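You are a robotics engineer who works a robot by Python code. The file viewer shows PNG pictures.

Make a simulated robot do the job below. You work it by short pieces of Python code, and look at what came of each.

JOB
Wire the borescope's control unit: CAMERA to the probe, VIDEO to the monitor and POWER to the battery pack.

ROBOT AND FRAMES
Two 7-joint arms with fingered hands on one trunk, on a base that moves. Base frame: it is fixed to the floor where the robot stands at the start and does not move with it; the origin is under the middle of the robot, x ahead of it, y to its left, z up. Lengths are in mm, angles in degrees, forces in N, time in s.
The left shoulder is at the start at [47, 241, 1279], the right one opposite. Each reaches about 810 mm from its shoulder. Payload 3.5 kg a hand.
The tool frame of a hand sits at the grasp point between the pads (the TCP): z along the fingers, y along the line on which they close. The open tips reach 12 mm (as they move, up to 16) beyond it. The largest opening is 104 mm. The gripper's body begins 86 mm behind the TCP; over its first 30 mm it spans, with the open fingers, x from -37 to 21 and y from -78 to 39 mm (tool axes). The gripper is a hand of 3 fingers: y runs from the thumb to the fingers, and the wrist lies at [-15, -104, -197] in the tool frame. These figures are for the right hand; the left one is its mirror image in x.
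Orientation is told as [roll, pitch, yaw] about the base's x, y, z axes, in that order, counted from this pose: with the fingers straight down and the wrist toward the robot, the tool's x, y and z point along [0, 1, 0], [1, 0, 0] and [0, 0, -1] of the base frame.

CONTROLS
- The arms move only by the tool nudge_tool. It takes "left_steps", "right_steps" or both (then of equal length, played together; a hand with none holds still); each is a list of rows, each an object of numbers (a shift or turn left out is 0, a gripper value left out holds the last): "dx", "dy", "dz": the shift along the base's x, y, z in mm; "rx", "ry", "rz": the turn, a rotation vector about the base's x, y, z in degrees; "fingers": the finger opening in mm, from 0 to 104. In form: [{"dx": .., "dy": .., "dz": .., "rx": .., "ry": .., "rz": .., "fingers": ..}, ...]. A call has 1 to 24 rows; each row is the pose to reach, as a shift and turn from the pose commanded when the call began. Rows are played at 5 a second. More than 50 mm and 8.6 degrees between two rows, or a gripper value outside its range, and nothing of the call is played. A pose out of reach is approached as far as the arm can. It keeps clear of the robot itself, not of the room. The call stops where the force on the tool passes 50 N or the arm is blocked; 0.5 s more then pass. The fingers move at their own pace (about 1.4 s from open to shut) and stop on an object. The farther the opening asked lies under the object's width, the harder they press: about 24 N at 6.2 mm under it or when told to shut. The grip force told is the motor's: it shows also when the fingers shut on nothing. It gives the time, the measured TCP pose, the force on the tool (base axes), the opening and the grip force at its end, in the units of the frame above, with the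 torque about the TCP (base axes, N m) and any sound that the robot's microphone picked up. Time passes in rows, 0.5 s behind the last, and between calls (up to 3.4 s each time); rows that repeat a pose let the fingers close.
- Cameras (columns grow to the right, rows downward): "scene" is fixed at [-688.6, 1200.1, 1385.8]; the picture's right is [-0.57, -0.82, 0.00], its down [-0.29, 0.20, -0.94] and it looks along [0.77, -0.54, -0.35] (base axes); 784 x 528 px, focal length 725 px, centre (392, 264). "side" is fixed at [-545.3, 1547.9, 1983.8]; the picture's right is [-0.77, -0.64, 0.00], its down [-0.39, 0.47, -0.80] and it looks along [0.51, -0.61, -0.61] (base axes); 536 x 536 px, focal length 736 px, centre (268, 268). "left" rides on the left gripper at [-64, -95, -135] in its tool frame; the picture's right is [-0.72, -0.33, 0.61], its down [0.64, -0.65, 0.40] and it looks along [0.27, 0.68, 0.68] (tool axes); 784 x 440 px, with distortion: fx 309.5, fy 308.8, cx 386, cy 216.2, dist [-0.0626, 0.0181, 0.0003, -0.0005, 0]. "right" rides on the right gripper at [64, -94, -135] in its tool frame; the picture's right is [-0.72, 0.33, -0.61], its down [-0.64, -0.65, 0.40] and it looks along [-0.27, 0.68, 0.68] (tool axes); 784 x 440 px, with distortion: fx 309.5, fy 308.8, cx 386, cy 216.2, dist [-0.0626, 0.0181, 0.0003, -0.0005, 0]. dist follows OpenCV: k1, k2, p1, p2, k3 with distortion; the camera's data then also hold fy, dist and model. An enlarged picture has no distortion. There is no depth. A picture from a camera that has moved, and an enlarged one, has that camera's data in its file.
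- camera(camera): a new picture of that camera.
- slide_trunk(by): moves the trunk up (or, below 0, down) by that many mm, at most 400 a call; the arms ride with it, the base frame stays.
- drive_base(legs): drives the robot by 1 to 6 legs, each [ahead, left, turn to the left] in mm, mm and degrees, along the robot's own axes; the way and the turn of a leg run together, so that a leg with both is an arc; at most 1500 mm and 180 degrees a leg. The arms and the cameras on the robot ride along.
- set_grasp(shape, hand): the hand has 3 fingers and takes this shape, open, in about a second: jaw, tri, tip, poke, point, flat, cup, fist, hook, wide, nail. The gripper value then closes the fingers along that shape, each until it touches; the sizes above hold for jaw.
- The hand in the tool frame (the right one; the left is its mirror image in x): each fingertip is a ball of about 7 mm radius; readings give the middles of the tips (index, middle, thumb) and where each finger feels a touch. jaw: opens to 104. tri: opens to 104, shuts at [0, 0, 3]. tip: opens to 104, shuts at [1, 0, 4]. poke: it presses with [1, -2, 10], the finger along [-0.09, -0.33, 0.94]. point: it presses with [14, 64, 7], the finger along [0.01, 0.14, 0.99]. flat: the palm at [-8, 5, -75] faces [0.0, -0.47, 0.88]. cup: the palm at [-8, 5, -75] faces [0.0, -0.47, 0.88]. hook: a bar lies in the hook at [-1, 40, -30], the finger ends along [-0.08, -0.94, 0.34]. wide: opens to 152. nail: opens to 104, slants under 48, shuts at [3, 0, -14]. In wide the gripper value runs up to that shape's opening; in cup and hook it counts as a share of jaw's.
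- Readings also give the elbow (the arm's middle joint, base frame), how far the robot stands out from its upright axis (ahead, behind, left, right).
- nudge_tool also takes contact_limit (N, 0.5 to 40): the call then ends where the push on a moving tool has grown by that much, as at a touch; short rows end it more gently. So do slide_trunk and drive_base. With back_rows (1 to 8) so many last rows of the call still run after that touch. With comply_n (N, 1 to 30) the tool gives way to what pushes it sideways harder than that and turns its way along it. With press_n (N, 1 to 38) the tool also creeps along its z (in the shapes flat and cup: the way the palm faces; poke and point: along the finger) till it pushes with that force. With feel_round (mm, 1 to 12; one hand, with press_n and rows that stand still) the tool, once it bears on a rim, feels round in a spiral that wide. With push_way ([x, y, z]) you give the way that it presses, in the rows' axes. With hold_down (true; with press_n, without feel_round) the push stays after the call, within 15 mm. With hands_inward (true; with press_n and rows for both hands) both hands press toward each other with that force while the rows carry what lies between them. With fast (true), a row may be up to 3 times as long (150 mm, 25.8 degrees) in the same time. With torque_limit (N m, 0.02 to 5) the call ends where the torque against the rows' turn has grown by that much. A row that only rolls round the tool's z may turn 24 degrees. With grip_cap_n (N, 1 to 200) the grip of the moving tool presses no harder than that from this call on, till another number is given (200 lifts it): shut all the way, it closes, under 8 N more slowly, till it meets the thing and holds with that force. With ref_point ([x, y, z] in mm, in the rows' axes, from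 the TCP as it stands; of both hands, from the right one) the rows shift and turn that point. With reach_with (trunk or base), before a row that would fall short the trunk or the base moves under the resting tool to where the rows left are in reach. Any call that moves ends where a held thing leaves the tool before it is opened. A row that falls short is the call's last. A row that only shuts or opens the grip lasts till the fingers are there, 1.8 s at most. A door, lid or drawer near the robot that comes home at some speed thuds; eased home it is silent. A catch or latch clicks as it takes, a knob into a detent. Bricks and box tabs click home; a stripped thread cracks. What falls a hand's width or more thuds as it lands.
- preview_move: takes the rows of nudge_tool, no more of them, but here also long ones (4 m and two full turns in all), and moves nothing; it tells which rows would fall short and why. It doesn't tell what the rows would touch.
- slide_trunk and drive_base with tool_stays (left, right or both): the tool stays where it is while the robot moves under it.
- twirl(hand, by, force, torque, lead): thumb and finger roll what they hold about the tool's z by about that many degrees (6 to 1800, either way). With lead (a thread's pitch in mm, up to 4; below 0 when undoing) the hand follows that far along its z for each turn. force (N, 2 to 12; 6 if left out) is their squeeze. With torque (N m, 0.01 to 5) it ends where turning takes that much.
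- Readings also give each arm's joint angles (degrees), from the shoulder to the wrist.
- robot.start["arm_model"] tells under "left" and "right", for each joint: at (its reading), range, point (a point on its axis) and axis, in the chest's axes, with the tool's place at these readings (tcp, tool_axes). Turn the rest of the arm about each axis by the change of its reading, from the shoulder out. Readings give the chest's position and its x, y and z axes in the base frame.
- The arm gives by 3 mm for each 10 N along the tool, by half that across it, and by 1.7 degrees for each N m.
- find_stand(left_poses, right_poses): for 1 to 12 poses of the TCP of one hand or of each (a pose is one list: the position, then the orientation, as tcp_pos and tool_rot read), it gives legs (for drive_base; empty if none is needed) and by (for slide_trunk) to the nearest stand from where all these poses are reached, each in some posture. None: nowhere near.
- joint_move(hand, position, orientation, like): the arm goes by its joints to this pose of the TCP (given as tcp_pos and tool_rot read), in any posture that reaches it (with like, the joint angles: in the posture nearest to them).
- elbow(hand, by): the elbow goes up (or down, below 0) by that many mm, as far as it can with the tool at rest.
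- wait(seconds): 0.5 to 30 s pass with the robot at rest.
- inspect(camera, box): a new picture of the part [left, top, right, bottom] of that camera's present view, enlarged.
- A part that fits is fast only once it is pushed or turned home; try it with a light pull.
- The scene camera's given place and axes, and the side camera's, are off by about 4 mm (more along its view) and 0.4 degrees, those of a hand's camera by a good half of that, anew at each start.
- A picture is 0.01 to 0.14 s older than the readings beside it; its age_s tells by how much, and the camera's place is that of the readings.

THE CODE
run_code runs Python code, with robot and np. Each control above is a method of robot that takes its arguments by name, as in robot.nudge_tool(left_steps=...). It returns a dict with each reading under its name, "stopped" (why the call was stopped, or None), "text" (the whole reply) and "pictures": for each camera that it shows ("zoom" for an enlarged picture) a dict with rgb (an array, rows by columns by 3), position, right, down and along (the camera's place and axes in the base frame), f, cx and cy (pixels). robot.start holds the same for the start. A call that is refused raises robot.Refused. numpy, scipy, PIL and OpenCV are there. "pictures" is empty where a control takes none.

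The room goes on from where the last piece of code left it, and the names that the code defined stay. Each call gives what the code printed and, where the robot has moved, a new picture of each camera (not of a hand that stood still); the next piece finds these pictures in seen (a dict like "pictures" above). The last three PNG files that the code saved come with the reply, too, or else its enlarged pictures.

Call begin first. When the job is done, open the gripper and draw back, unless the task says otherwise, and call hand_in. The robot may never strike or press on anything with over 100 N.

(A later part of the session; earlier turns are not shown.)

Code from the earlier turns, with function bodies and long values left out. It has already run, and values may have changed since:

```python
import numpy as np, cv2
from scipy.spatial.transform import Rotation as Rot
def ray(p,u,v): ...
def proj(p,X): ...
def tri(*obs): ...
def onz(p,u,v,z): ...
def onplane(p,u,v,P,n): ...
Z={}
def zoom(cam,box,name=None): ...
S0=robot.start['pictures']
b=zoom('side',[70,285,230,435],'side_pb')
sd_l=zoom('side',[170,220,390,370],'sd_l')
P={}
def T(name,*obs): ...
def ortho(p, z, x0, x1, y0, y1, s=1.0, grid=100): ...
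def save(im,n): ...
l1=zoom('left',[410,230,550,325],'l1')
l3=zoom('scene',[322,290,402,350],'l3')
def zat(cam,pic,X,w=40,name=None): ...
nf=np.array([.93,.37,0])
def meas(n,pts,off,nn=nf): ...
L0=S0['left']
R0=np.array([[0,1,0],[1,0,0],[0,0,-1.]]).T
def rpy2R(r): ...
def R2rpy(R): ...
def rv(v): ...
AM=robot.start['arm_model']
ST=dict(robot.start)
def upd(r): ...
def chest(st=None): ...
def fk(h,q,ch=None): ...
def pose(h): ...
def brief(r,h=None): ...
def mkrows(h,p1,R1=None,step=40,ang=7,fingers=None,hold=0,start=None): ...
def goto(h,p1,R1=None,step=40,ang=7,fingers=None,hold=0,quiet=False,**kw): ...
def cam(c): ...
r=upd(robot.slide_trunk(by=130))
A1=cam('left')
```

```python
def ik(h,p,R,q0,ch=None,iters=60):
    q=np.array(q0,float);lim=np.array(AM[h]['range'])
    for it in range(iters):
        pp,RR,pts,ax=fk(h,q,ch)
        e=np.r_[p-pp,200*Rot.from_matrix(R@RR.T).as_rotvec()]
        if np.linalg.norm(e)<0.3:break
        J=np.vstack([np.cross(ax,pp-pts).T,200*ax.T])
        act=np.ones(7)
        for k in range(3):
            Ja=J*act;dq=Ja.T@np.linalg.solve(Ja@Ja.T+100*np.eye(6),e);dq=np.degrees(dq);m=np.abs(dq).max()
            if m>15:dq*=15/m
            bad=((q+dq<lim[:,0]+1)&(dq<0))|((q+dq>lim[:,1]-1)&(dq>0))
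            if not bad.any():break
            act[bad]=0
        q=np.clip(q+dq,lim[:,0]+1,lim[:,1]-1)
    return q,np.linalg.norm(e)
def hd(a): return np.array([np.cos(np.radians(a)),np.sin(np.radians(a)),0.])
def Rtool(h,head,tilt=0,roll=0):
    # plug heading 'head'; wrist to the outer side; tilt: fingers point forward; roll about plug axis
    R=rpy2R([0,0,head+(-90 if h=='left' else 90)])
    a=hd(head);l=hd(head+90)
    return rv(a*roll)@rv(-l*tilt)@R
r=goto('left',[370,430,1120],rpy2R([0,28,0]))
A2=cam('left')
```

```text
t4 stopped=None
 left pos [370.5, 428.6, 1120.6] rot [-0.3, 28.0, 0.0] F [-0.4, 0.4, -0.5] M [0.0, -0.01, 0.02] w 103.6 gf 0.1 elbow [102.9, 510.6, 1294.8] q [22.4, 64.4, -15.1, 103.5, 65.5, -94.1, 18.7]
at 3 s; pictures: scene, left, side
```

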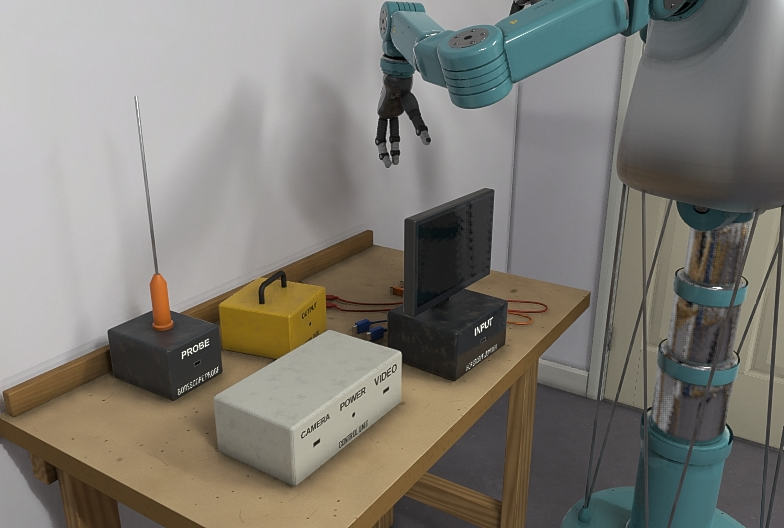

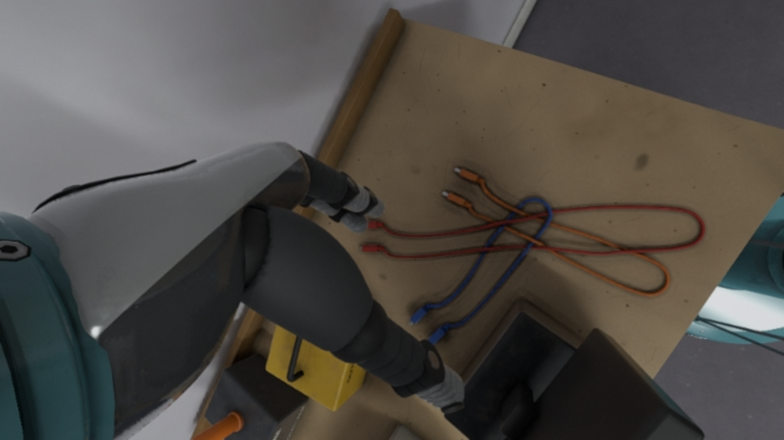

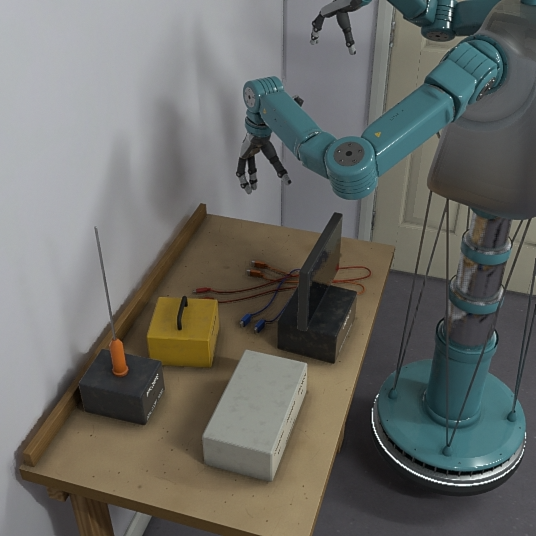

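```python
A2z=zoom('left',[350,120,720,380],'A2z')
r=goto('left',[440,470,1020],rpy2R([0,20,-50]))
A3=cam('left')
A3z=zoom('left',[330,60,784,440],'A3z')
```

```text
t6 stopped=None
 left pos [439.8, 471.9, 1018.3] rot [0.3, 19.9, -50.3] F [-0.1, 0.2, 0.1] M [0.0, 0.01, -0.02] w 103.6 gf 0.1 elbow [151.7, 471.9, 1256.1] q [33.2, 51.8, -25.0, 68.8, 69.5, -79.2, -54.0]
at 6 s; pictures: scene, left, side, 033_zoom.png, 036_zoom.png
```

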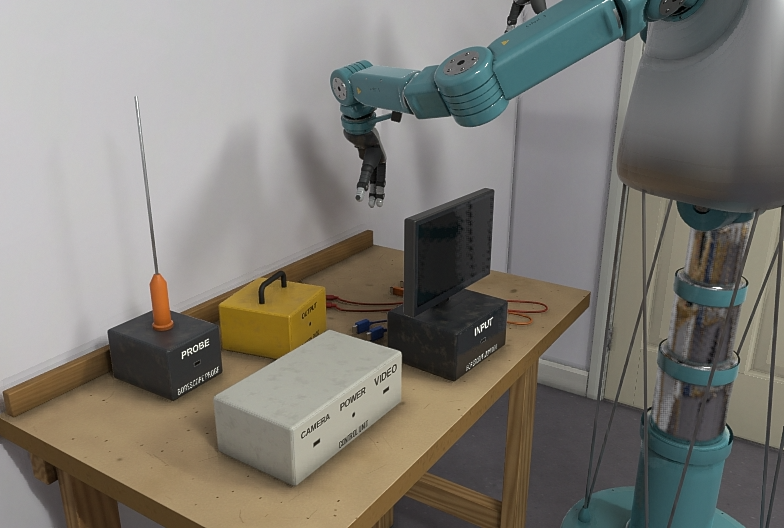

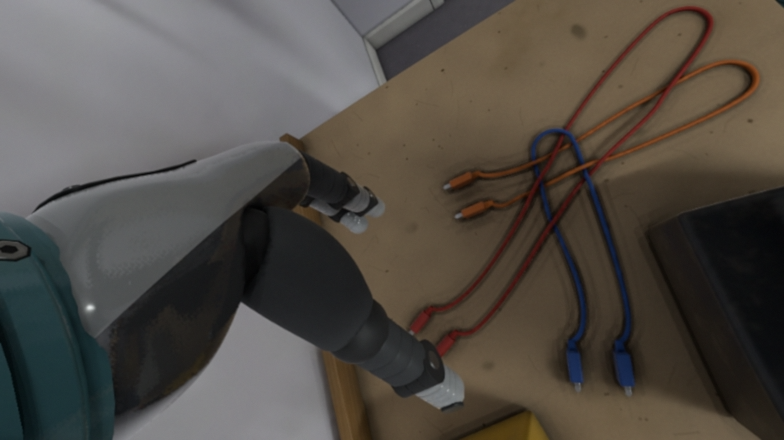

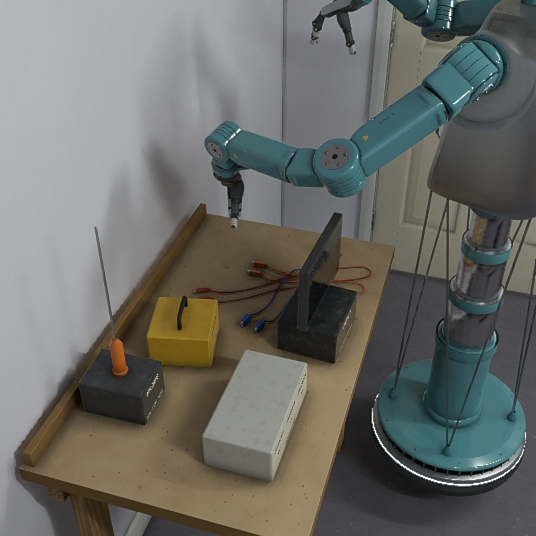

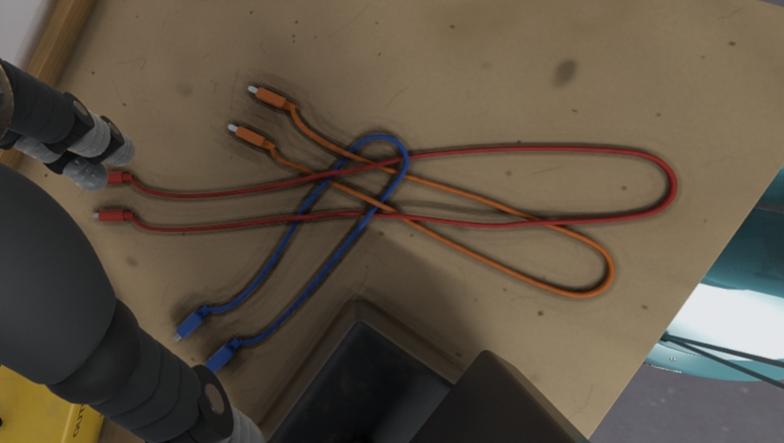

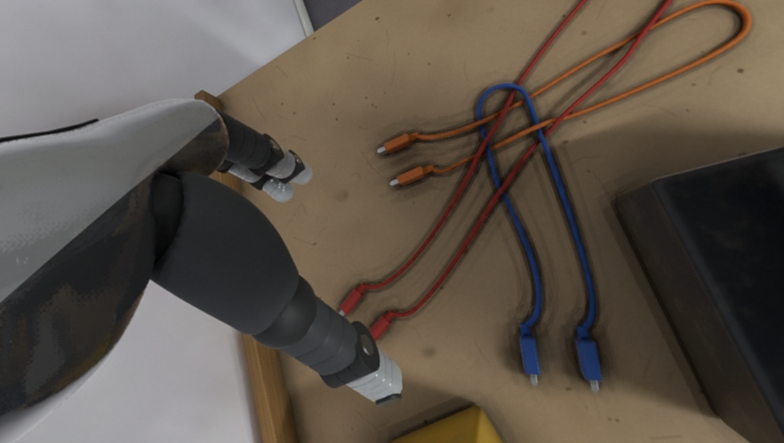

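```python
print('spot',tri((A2z,565,72),(A3,578,31),(L0,723,239)))
print('dot',tri((A2z,345,48),(A3z,375,103)) if False else '')
print('oA tip',tri((A2z,250,89),(A3z,378,151),(l1,550,52)))
print('oB tip',tri((A2z,230,127),(A3z,391,183),(l1,490,149)))
print('b1 tip',tri((A2z,177,338),(A3z,534,383),(A1,489,393)))
print('spot2',tri((A2z,132,261),(A3z,428,351)))
print('spot3',tri((A2z,201,110),(A3z,341,196),(l1,381,52)))
print('mon corner',tri((A2z,359,319),(A3z,657,180)))
for n,p in (('A3z',A3z),('A2z',A2z),('L0',L0)):
    save(ortho(p,803,150,620,100,660,1.8,50),'o_'+n)
```

```text
spot (array([325.5, 180.5, 793.5]), array([0.7, 0.6, 1.3]))
dot 
oA tip (array([482.2, 369.1, 805.9]), array([0.6, 1.9, 1.7]))
oB tip (array([466.5, 406.7, 805.1]), array([0.3, 1.7, 1.8]))
b1 tip (array([338.1, 585.3, 794.4]), array([1.6, 1.1, 1.1]))
spot2 (array([429.9, 581.5, 781.4]), array([0.3, 0.3]))
spot3 (array([500.7, 417.7, 840.4]), array([12.6, 13.2,  3.9]))
mon corner (array([275.5, 418.4, 885.5]), array([2.1, 2.1]))
at 6 s; pictures: o_A3z.png, o_A2z.png, o_L0.png
```

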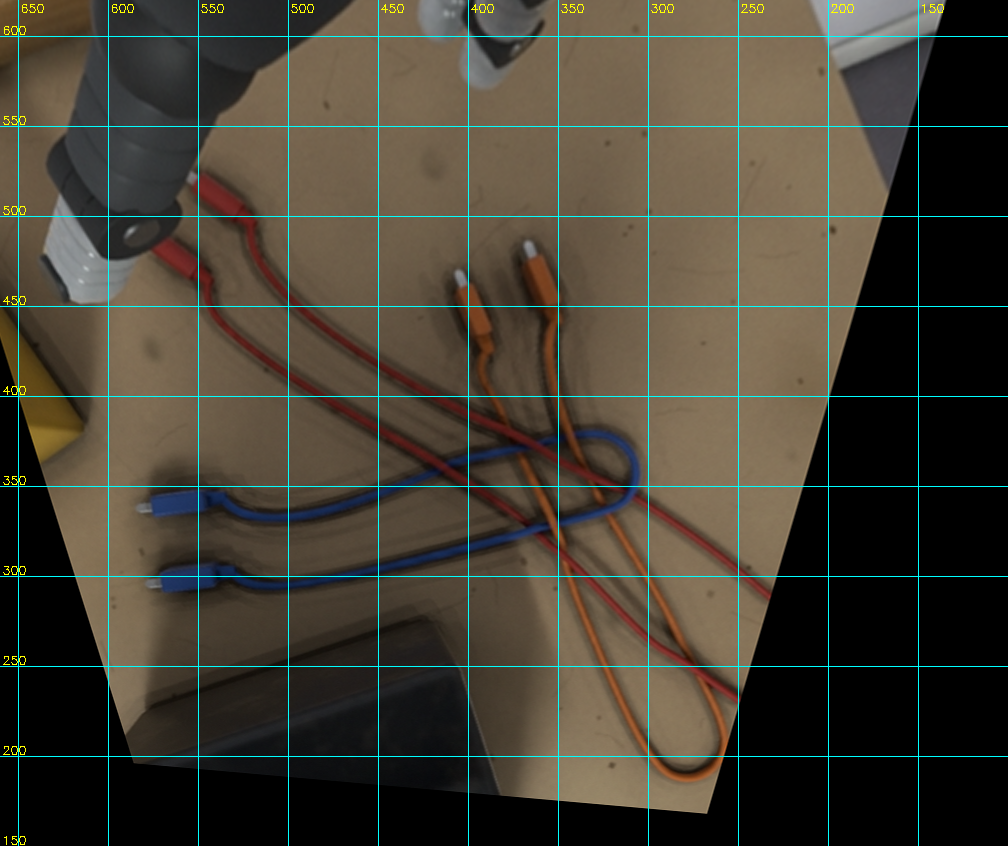

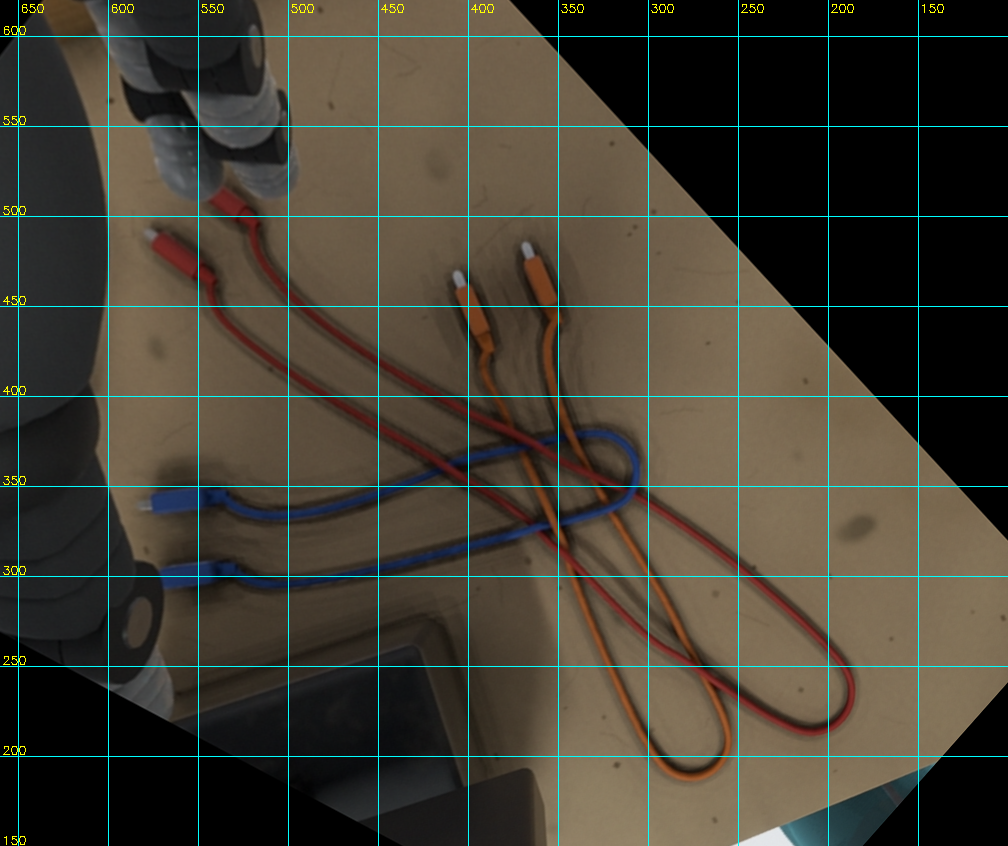

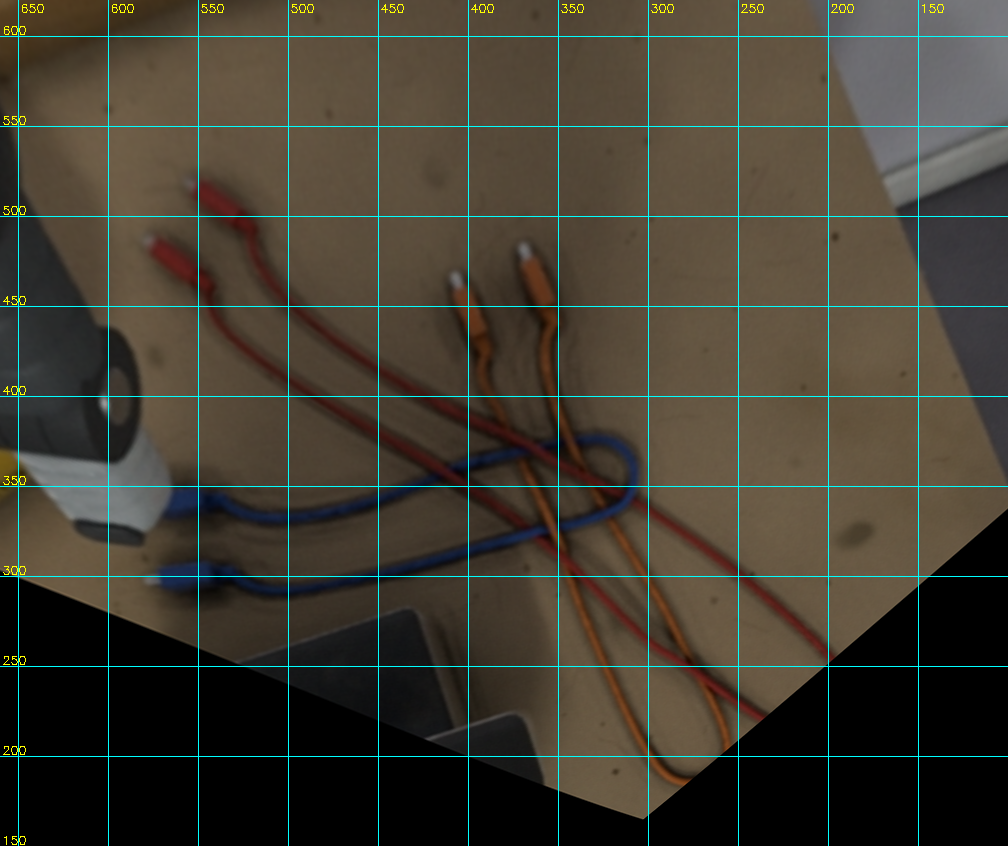

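```python
goto('left',[420,470,1020],rpy2R([0,0,-35]),quiet=True)
ims=[];ims2=[];ims3=[]
for sh in['jaw','tip','nail']:
    r=upd(robot.set_grasp(shape=sh,hand='left'))
    r=upd(robot.nudge_tool(left_steps=[{'fingers':16}]*3))
    print(sh,r['left_fingertips'],r['left_width'],r['left_tcp_pos'])
    X=np.array(r['left_tcp_pos'])+[0,0,40]
    ims.append(zat('scene',S0['scene'],X,130)['rgb'][:,192:592])
    ims2.append(zat('side',S0['side'],X,100)['rgb'][:,68:468])
    ims3.append(cam('left')['rgb'][100:400,150:550])
save(np.vstack([np.hstack(ims),np.hstack(ims3)]),'sh1');save(np.hstack(ims2),'sh2')
```

```text
jaw [[-5.8, 14.1, 4.0], [10.5, 14.8, 3.4], [-0.7, -15.3, 2.6]] 16.6 [420.1, 469.4, 1021.6]
tip [[-0.4, 14.0, 4.3], [10.2, -4.1, -47.1], [0.2, -15.8, 2.5]] 14.2 [420.1, 469.4, 1021.6]
nail [[-2.3, 15.1, -13.8], [10.2, -4.1, -47.1], [-2.2, -16.1, -15.5]] 16.3 [420.1, 469.4, 1021.6]
at 17 s; pictures: scene, left, side, sh1.png, sh2.png
```

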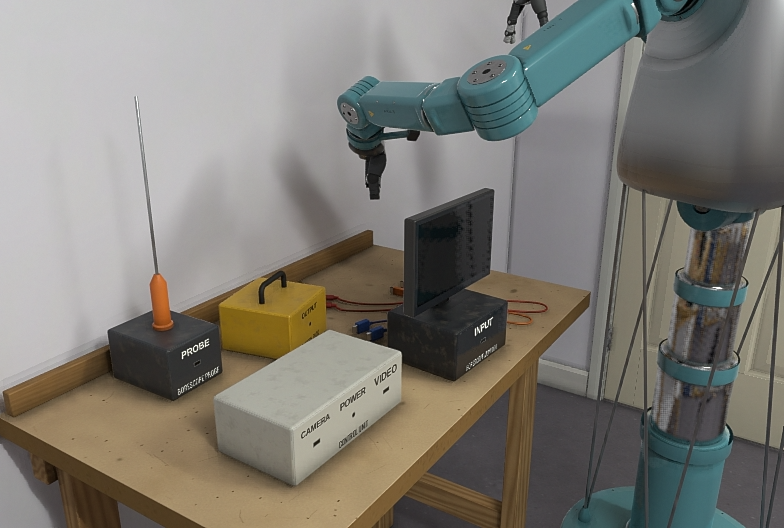

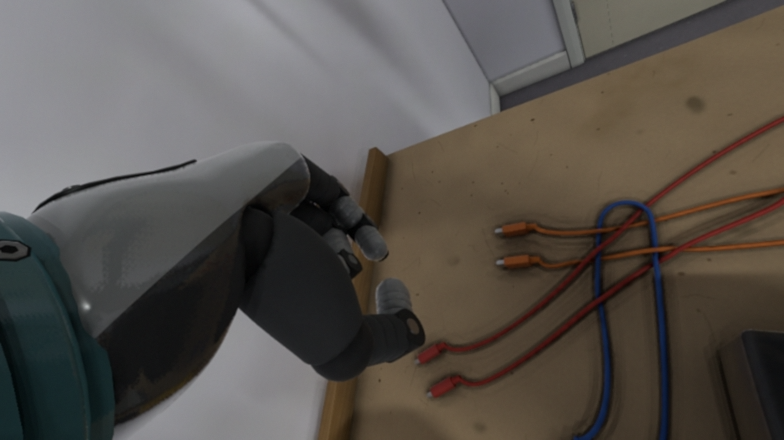

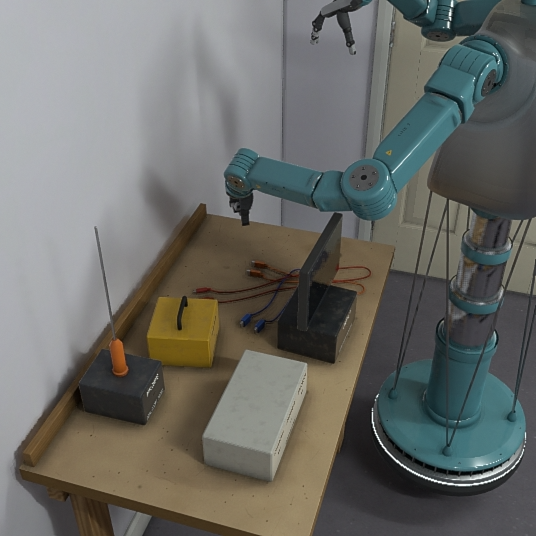

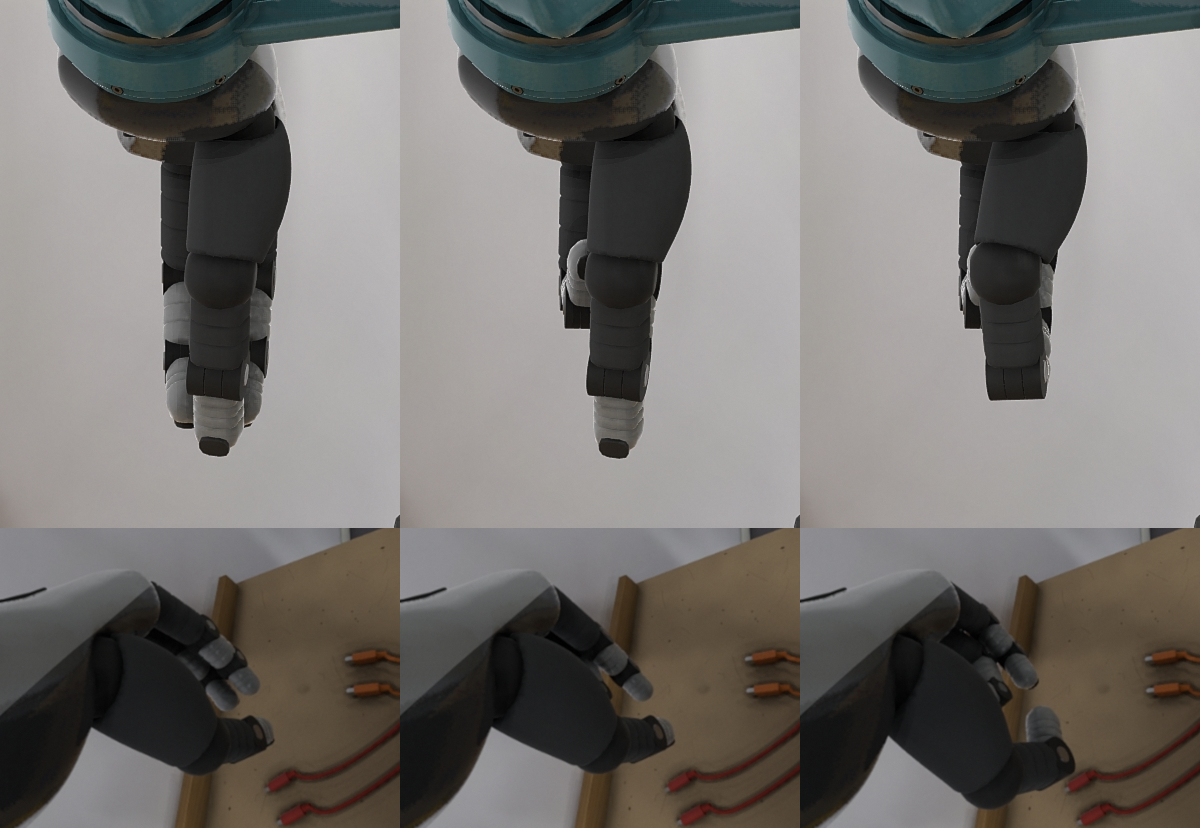

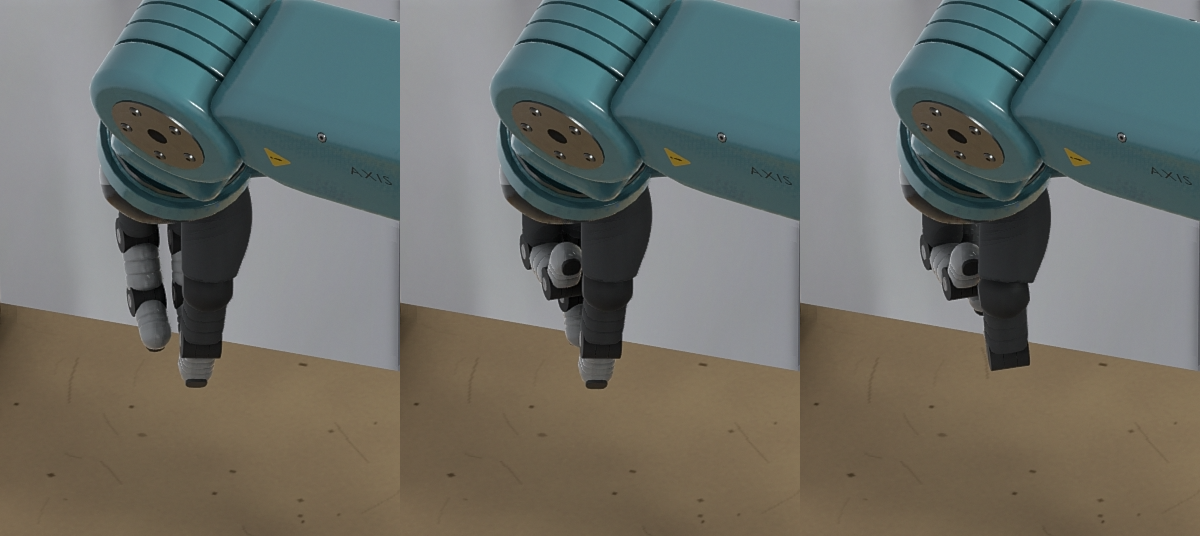

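```python
from scipy.optimize import least_squares
sT=cam('scene');dT=cam('side')
ms=zoom('scene',[380,170,530,330],'ms');md=zoom('side',[270,200,390,340],'md')
zo=zoom('scene',[380,270,560,340],'zo')
```

```text
at 17 s; pictures: 057_zoom.png, 058_zoom.png, 059_zoom.png
```

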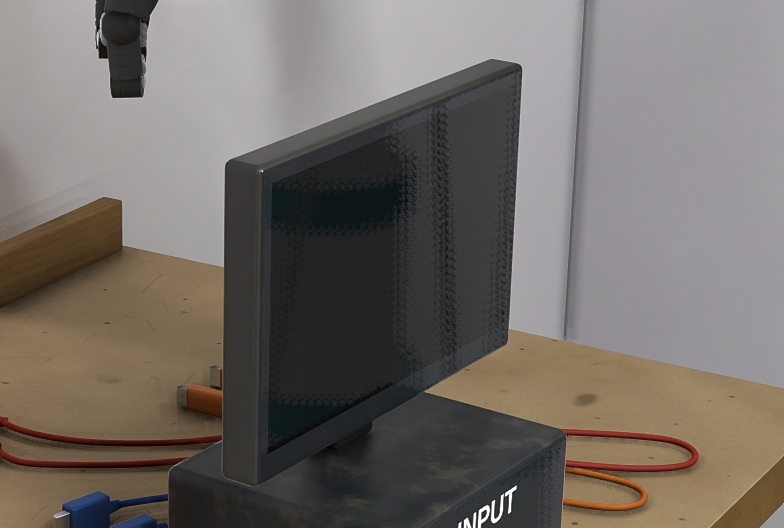

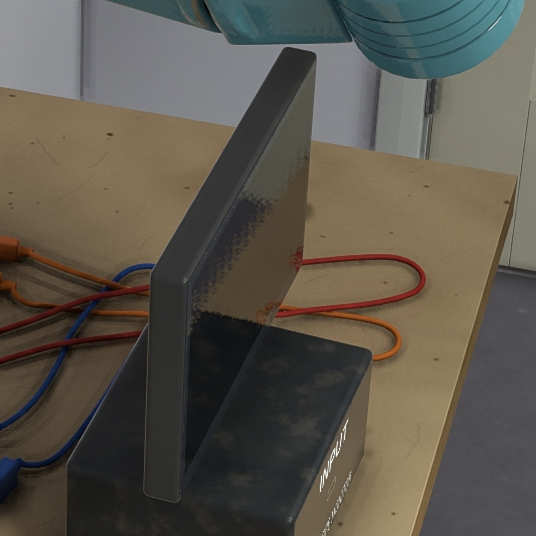

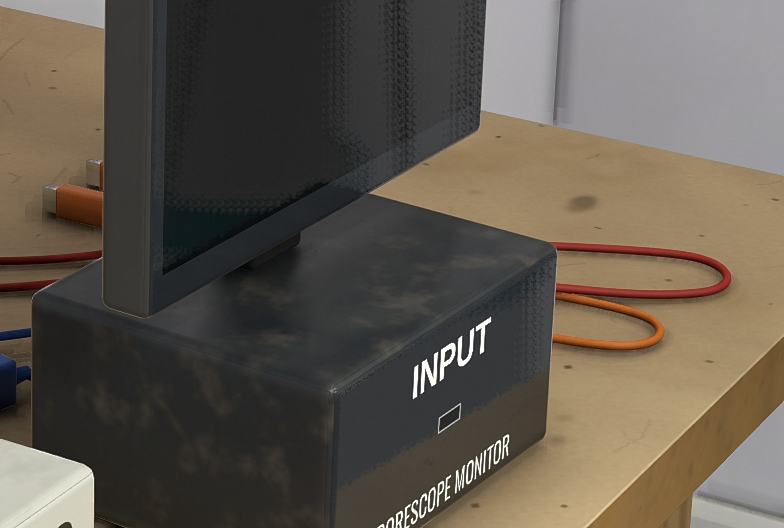

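```python
SH=np.array([-16,18,12.])
print(tri((ms,262,170),(md,186,281))[0]+SH,tri((ms,521,66),(md,316,54))[0]+SH,tri((ms,226,162),(md,155,276))[0]+SH)
TZ=799.
def obox(c0,c1,depth,z0,z1):
    # c0 front-left, c1 front-right
    c0=np.array(c0,float);c1=np.array(c1,float);w=np.linalg.norm(c0-c1);l=(c0-c1)/w;n=np.array([l[1],-l[0]])
    c=(c0+c1)/2+n*depth/2
    return dict(c=np.r_[c,(z0+z1)/2],R=np.array([[n[0],l[0],0],[n[1],l[1],0],[0,0,1]]),h=np.array([depth/2,w/2,(z1-z0)/2]))
OB={'cu':obox((-4,878),(88,648),140,TZ,890),'monb':obox((92,535),(145,374),140,TZ,888),
 'screen':obox((132,592),(208,360),24,888,1075),'bat':obox((302,722),(380,611),140,TZ,888),'bath':obox((378,734),(426,664),12,888,932),
 'probe':obox((292,935),(333,838),138,TZ,890),'rod':obox((368,918),(372,906),14,890,1258),'knob':obox((353,925),(366,893),34,890,975),
 'wall':obox(hd(22)[:2]*815+hd(112)[:2]*3000,hd(22)[:2]*815-hd(112)[:2]*3000,200,0,3000),
 'rail':obox(hd(22)[:2]*782+hd(112)[:2]*930,hd(22)[:2]*782-hd(112)[:2]*40,30,TZ,842),
 'table':obox(hd(22)[:2]*222+hd(112)[:2]*935,hd(22)[:2]*222-hd(112)[:2]*50,590,TZ-35,TZ)}
def sd(o,X):
    d=np.abs((X-o['c'])@o['R'])-o['h']
    return np.linalg.norm(np.maximum(d,0),axis=-1)+np.minimum(d.max(-1),0)
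def spheres(h,q,ch=None,hand=True):
    p,R,pts,_=fk(h,q,ch);S=[]
    def cap(a,b,r,n,nm):
        for t in np.linspace(0,1,n):S.append((a+(b-a)*t,r,nm))
    cap(pts[1],pts[3],52,7,'upper');cap(pts[3],pts[3],62,1,'elbow');cap(pts[3],pts[5],45,8,'fore');cap(pts[5],pts[6],48,3,'wrist')
    s=-1 if h=='left' else 1
    tp=lambda x,y,z:p+R@np.array([s*x,y,z])
    cap(tp(64,-95,-135),tp(64,-95,-135),25,1,'cam')
    cap(tp(-10,-55,-125),tp(-8,5,-85),32,4,'palm')
    return S
def clear(h,q,ch=None):
    S=spheres(h,q,ch);X=np.array([s[0] for s in S]);rr=np.array([s[1] for s in S]);best=(1e9,)
    for n,o in OB.items():
        d=sd(o,X)-rr;i=d.argmin()
        if d[i]<best[0]:best=(round(float(d[i])),n,S[i][2])
    return best
def check(h,p,R,q0=None,ch=None,n=8,show=True):
    q=np.array(q0 if q0 is not None else ST[h+'_joint angles'],float);p0,Rc,_,_=fk(h,q,ch);w=Rot.from_matrix(R@Rc.T).as_rotvec(degrees=True);worst=(1e9,);em=0
    for f in np.linspace(0,1,n+1)[1:]:
        q,e=ik(h,p0+(np.array(p)-p0)*f,rv(w*f)@Rc,q,ch);c_=clear(h,q,ch);worst=min(worst,c_);em=max(em,e)
    if show:print('err %.0f/%.0f'%(e,em),'end',c_,'worst',worst,'q',q.round(0),'elbow',fk(h,q,ch)[2][3].round(0))
    return q
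im=dT['rgb'].copy();im=cv2.resize(im,None,fx=1.6,fy=1.6)
for n,o in OB.items():
    if n=='wall':continue
    C=np.array([o['c']+o['R']@(o['h']*[i,j,k]) for i in(-1,1) for j in(-1,1) for k in(-1,1)]);uv=(proj(dT,C-SH)*1.6).astype(int)
    for i in range(8):
        for bbit in(1,2,4):
            if i&bbit==0:cv2.line(im,tuple(map(int,uv[i])),tuple(map(int,uv[i|bbit])),(0,255,0),1)
save(im,'model')
print(clear('left',ST['left_joint angles']),ST['left_elbow'],ST['chest position'])
for nm,p,H in[('redA',(513,540,810),52),('redB',(478,563,810),52),('oA',(465,361,812),22),('oB',(447,398,812),25),('b1',(341,561,812),94),('b2',(300,557,812),93)]:
    for flip in(0,180):
        print(nm,flip,end=' ');check('left',np.array(p),Rtool('left',H+flip))
```

```text
[ 137.1  587.2 1070.8] [ 212.4  357.9 1069.3] [ 150.8  597.3 1073.2]
(108, 'screen', 'cam') [66.6, 496.4, 1255.7] [7.8, 0.2, 1411.7]
redA 0 err 111/111 end (43, 'screen', 'fore') worst (43, 'screen', 'fore') q [ 33.  33. -22.  23.  94. -47. -95.] elbow [ 187.  397. 1206.]
redA 180 err 117/117 end (82, 'screen', 'fore') worst (22, 'screen', 'fore') q [ 44.  17.  17.  19. -27. -76. 126.] elbow [ 243.  335. 1219.]
redB 0 err 74/74 end (47, 'screen', 'fore') worst (47, 'screen', 'fore') q [  35.   33.    2.   14.   75.  -45. -104.] elbow [ 190.  407. 1217.]
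redB 180 err 89/89 end (58, 'bat', 'palm') worst (19, 'screen', 'fore') q [ 43.  20.  12.  15. -25. -64. 129.] elbow [ 237.  348. 1221.]
oA 0 err 25/25 end (48, 'screen', 'fore') worst (48, 'screen', 'fore') q [  40.   23.  -19.   14.   80.  -57. -114.] elbow [ 224.  349. 1207.]
oA 180 err 26/26 end (80, 'table', 'palm') worst (5, 'screen', 'fore') q [ 46.   2.   6.   9. -40. -69. 127.] elbow [ 259.  253. 1216.]
oB 0 err 24/24 end (45, 'screen', 'fore') worst (45, 'screen', 'fore') q [  38.   26.  -17.   14.   82.  -58. -116.] elbow [ 214.  366. 1208.]
oB 180 err 17/17 end (74, 'table', 'palm') worst (-1, 'screen', 'fore') q [ 43.   5.   6.  13. -38. -68. 125.] elbow [ 248.  270. 1205.]
b1 0 err 0/0 end (-39, 'screen', 'fore') worst (-39, 'screen', 'fore') q [  2.  38.   1.  44.  85. -29. -57.] elbow [  59.  429. 1176.]
b1 180 err 86/86 end (23, 'monb', 'palm') worst (23, 'monb', 'palm') q [  52.   46. -108.   45.   92.  -64. -164.] elbow [ 200.  440. 1262.]
b2 0 err 0/0 end (-48, 'screen', 'fore') worst (-48, 'screen', 'fore') q [ -9.  39.   5.  54.  87. -28. -56.] elbow [  15.  434. 1178.]
b2 180 err 71/71 end (2, 'monb', 'palm') worst (2, 'monb', 'palm') q [  51.   50. -109.   49.   92.  -64. -165.] elbow [ 187.  452. 1264.]
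at 17 s; pictures: model.png
```

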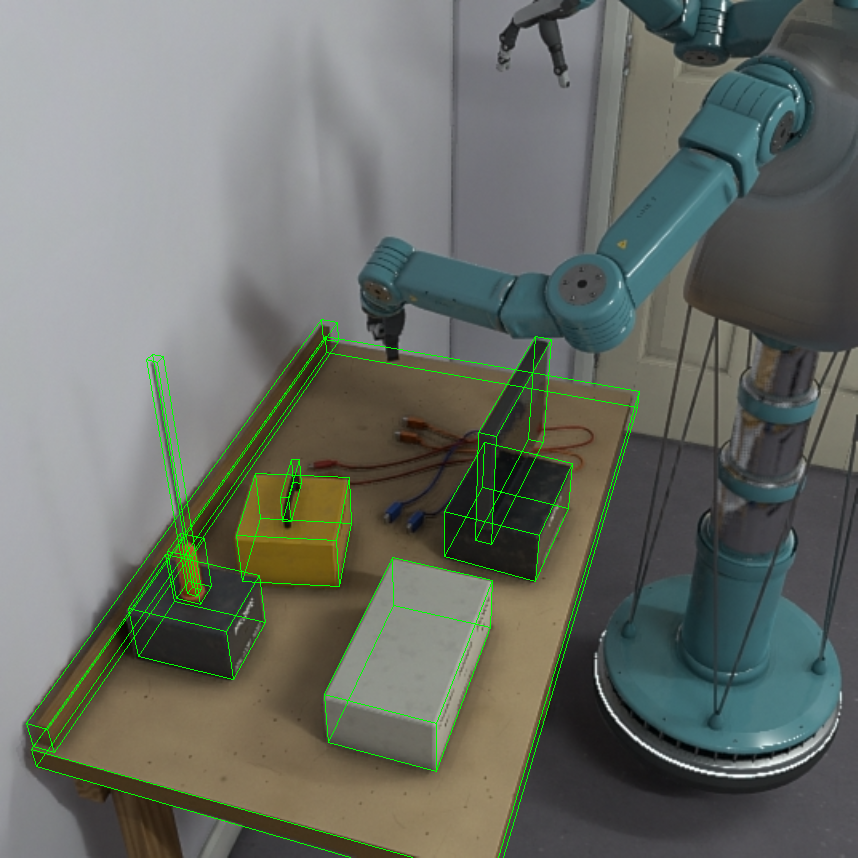

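```python
upd(robot.set_grasp(shape='jaw',hand='left'))
check('left',np.array([350,400,1220.]),rpy2R([0,10,-20]))
goto('left',[350,400,1220],rpy2R([0,10,-20]))
r=brief(robot.drive_base(legs=[[-20,0,0],[0,0,88]]));print(r['robot x, y, heading'],r['chest position'],r['chest axes'],r['stands out'])
```

```text
err 0/0 end (238, 'screen', 'palm') worst (119, 'screen', 'cam') q [-15.  79.  28. 123.  83. -78.   8.] elbow [  40.  539. 1362.]
t20 stopped=None
 left pos [349.8, 398.3, 1222.3] rot [0.3, 9.9, -19.9] F [-0.9, 0.2, -0.4] M [-0.03, -0.01, 0.0] w 103.1 gf 0.0 elbow [41.3, 539.5, 1356.9] q [-13.3, 78.3, 26.9, 123.2, 82.6, -79.4, 8.3]
t25 stopped=None
 left pos [-394.8, 375.0, 1221.1] rot [0.1, 9.8, 66.2] F [0.5, -0.2, -0.8] M [0.01, 0.0, -0.02] w 103.1 gf 0.0 elbow [-553.8, 74.9, 1356.4] q [-13.3, 78.2, 26.9, 123.1, 82.8, -79.4, 8.1]
 right pos [-11.7, 492.1, 1295.9] rot [0.0, 0.0, 86.3] F [-0.6, 0.1, 0.8] M [0.0, -0.02, -0.02] w 103.7 gf 0.0 elbow [216.5, 304.5, 1334.4] q [73.7, -0.9, -52.6, 91.8, 29.5, -112.9, 59.4]
[-16.5, -0.1, 86.4] [-18.5, 6.5, 1410.4] [[0.0642, 0.9977, -0.0213], [-0.9979, 0.0642, -0.0001], [0.0013, 0.0213, 0.9998]] [567.0, 240.0, 607.0, 304.0]
at 25 s; pictures: scene, right, left, side
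```

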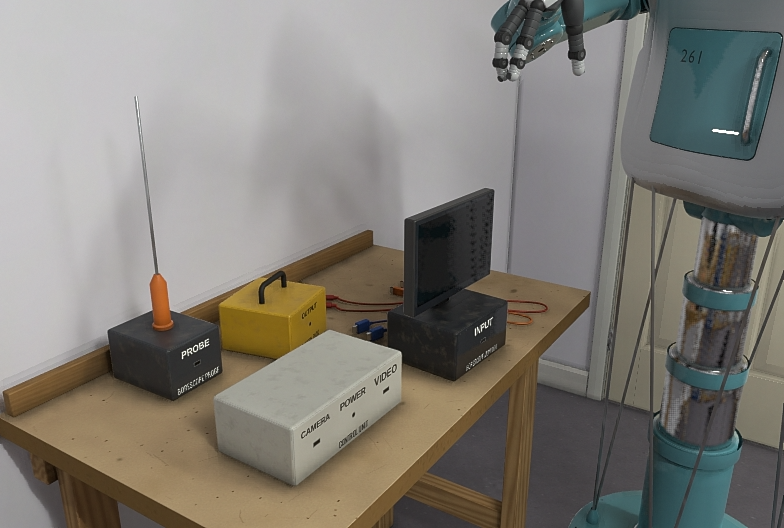

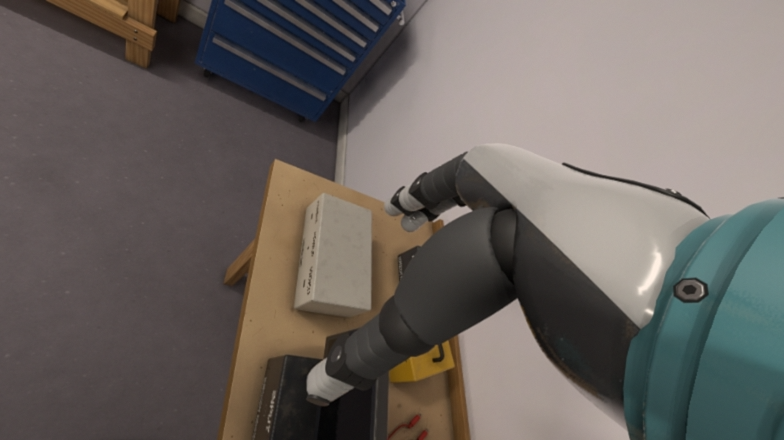

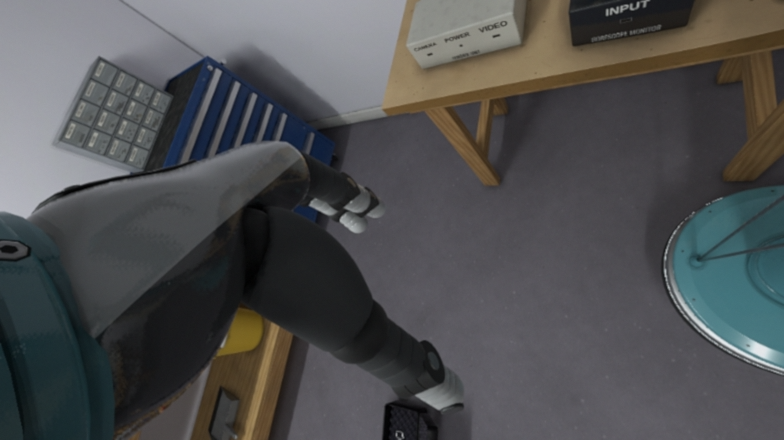

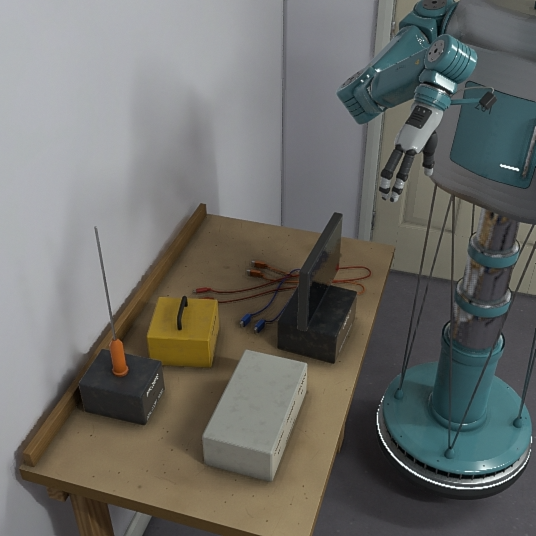

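```python
FL=seen['left'];FR=seen['right']
print('floor things',onz(FL,400,405,200),onz(FL,436,425,200),onz(FL,500,185,0),onz(FL,722,180,0),onz(FR,315,120,0),onz(FR,200,72,0),onz(FR,148,65,0))
Rr=Rtool('right',30,15)
check('right',np.array([430,380,1200.]),Rr)
goto('right',[430,380,1200],Rr)
r=brief(robot.slide_trunk(by=-170));print(r['chest position'],r['chest axes'])
print(clear('right',ST['right_joint angles']))
for nm,p,H in[('redA',(513,540,810),52),('redB',(478,563,810),52),('oA',(465,361,812),22),('oB',(447,398,812),25),('b1',(341,561,812),94),('b2',(300,557,812),93)]:
    for t in(0,15,30):
        print(nm,t,end=' ');check('right',np.array(p),Rtool('right',H,t))
```

```text
floor things [-1007.8   693.6   200. ] [-959.3  542.4  200. ] [ -8.3 870.4   0. ] [276.7 179.3   0. ] [-176.3 2088.4    0. ] [-798.8 1768.2    0. ] [-948.9 1581.1    0. ]
err 0/0 end (241, 'wall', 'wrist') worst (205, 'screen', 'elbow') q [ 26.  97. -32. 119.  82. -42.  -9.] elbow [ 524.    5. 1439.]
t28 stopped=None
 right pos [432.2, 379.1, 1199.7] rot [-15.2, 0.1, 119.9] F [-0.3, -0.4, 0.4] M [0.02, -0.03, -0.02] w 103.7 gf 0.1 elbow [526.9, -0.8, 1424.2] q [52.3, 94.9, -56.9, 118.8, 80.6, -44.7, -9.6]
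t30 stopped=None
 left pos [-394.6, 374.4, 1052.3] rot [0.2, 9.7, 66.3] F [0.2, 0.8, 0.2] M [-0.01, -0.03, 0.07] w 103.1 gf 0.1 elbow [-537.3, 96.8, 1128.4] q [-4.6, 65.7, 31.9, 128.2, 78.8, -93.2, 6.0]
 right pos [429.9, 378.8, 1031.2] rot [-15.1, 0.1, 119.9] F [0.1, 0.1, 0.4] M [0.01, -0.06, 0.0] w 103.7 gf 0.0 elbow [521.5, 10.7, 1298.1] q [36.5, 104.6, -42.6, 124.3, 82.8, -35.3, -6.7]
[-18.2, 35.5, 1241.2] [[0.0644, 0.9929, -0.1001], [-0.9979, 0.0648, 0.0], [0.0065, 0.0999, 0.995]]
(155, 'screen', 'palm')
redA 0 err 46/46 end (71, 'wall', 'wrist') worst (60, 'wall', 'wrist') q [ 61.  38. -35.  18.  90. -72. -96.] elbow [ 410.  244. 1117.]
redA 15 err 2/2 end (64, 'table', 'palm') worst (64, 'table', 'palm') q [  62.   37.  -40.   11.  100.  -60. -111.] elbow [ 404.  250. 1117.]
redA 30 err 0/0 end (57, 'table', 'palm') worst (57, 'table', 'palm') q [  41.   51.  -39.   51.  102.  -38. -100.] elbow [ 453.  161. 1083.]
redB 0 err 32/32 end (66, 'bat', 'palm') worst (66, 'bat', 'palm') q [ 64.  34. -39.  13.  92. -64. -96.] elbow [ 390.  263. 1121.]
redB 15 err 0/0 end (63, 'bat', 'palm') worst (63, 'bat', 'palm') q [  61.   35.  -39.   17.   96.  -57. -104.] elbow [ 394.  254. 1110.]
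redB 30 err 0/0 end (57, 'table', 'palm') worst (57, 'table', 'palm') q [ 43.  47. -42.  53.  95. -36. -92.] elbow [ 442.  175. 1079.]
oA 0 err 0/0 end (66, 'table', 'palm') worst (66, 'table', 'palm') q [ 24.  83. -58.  94. 107. -17. -38.] elbow [ 521.   54. 1187.]
oA 15 err 0/0 end (65, 'table', 'palm') worst (65, 'table', 'palm') q [ 27.  85. -65. 105.  24. -17.  36.] elbow [ 523.   50. 1195.]
oA 30 err 0/0 end (59, 'table', 'palm') worst (59, 'table', 'palm') q [ 29.  83. -72. 112. -10. -34.  58.] elbow [ 521.   54. 1184.]
oB 0 err 0/0 end (66, 'table', 'palm') worst (66, 'table', 'palm') q [ 27.  76. -52.  89.  98. -26. -34.] elbow [ 513.   72. 1156.]
oB 15 err 0/0 end (65, 'table', 'palm') worst (65, 'table', 'palm') q [ 25.  78. -56. 101.  42. -21.  13.] elbow [ 516.   64. 1164.]
oB 30 err 0/0 end (59, 'table', 'palm') worst (59, 'table', 'palm') q [ 24.  77. -60. 108.   1. -33.  42.] elbow [ 513.   64. 1155.]
b1 0 err 32/32 end (52, 'monb', 'palm') worst (52, 'monb', 'palm') q [  68.   22.  -47.   13.   87.  -81. -117.] elbow [ 332.  298. 1124.]
b1 15 err 5/5 end (46, 'bat', 'palm') worst (46, 'bat', 'palm') q [  65.   25.  -47.   16.   95.  -76. -128.] elbow [ 347.  286. 1113.]
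b1 30 err 0/0 end (59, 'table', 'palm') worst (59, 'table', 'palm') q [  51.   37.  -44.   46.  103.  -63. -128.] elbow [ 402.  221. 1075.]
b2 0 err 25/25 end (17, 'monb', 'palm') worst (17, 'monb', 'palm') q [  71.   16.  -50.    7.   89.  -83. -117.] elbow [ 303.  311. 1131.]
b2 15 err 0/0 end (24, 'monb', 'palm') worst (24, 'monb', 'palm') q [  59.   29.  -48.   36.   95.  -72. -114.] elbow [ 364.  262. 1089.]
b2 30 err 0/0 end (18, 'monb', 'palm') worst (18, 'monb', 'palm') q [  47.   39.  -46.   58.  100.  -57. -117.] elbow [ 406.  207. 1065.]
at 30 s; pictures: scene, right, left, side
```

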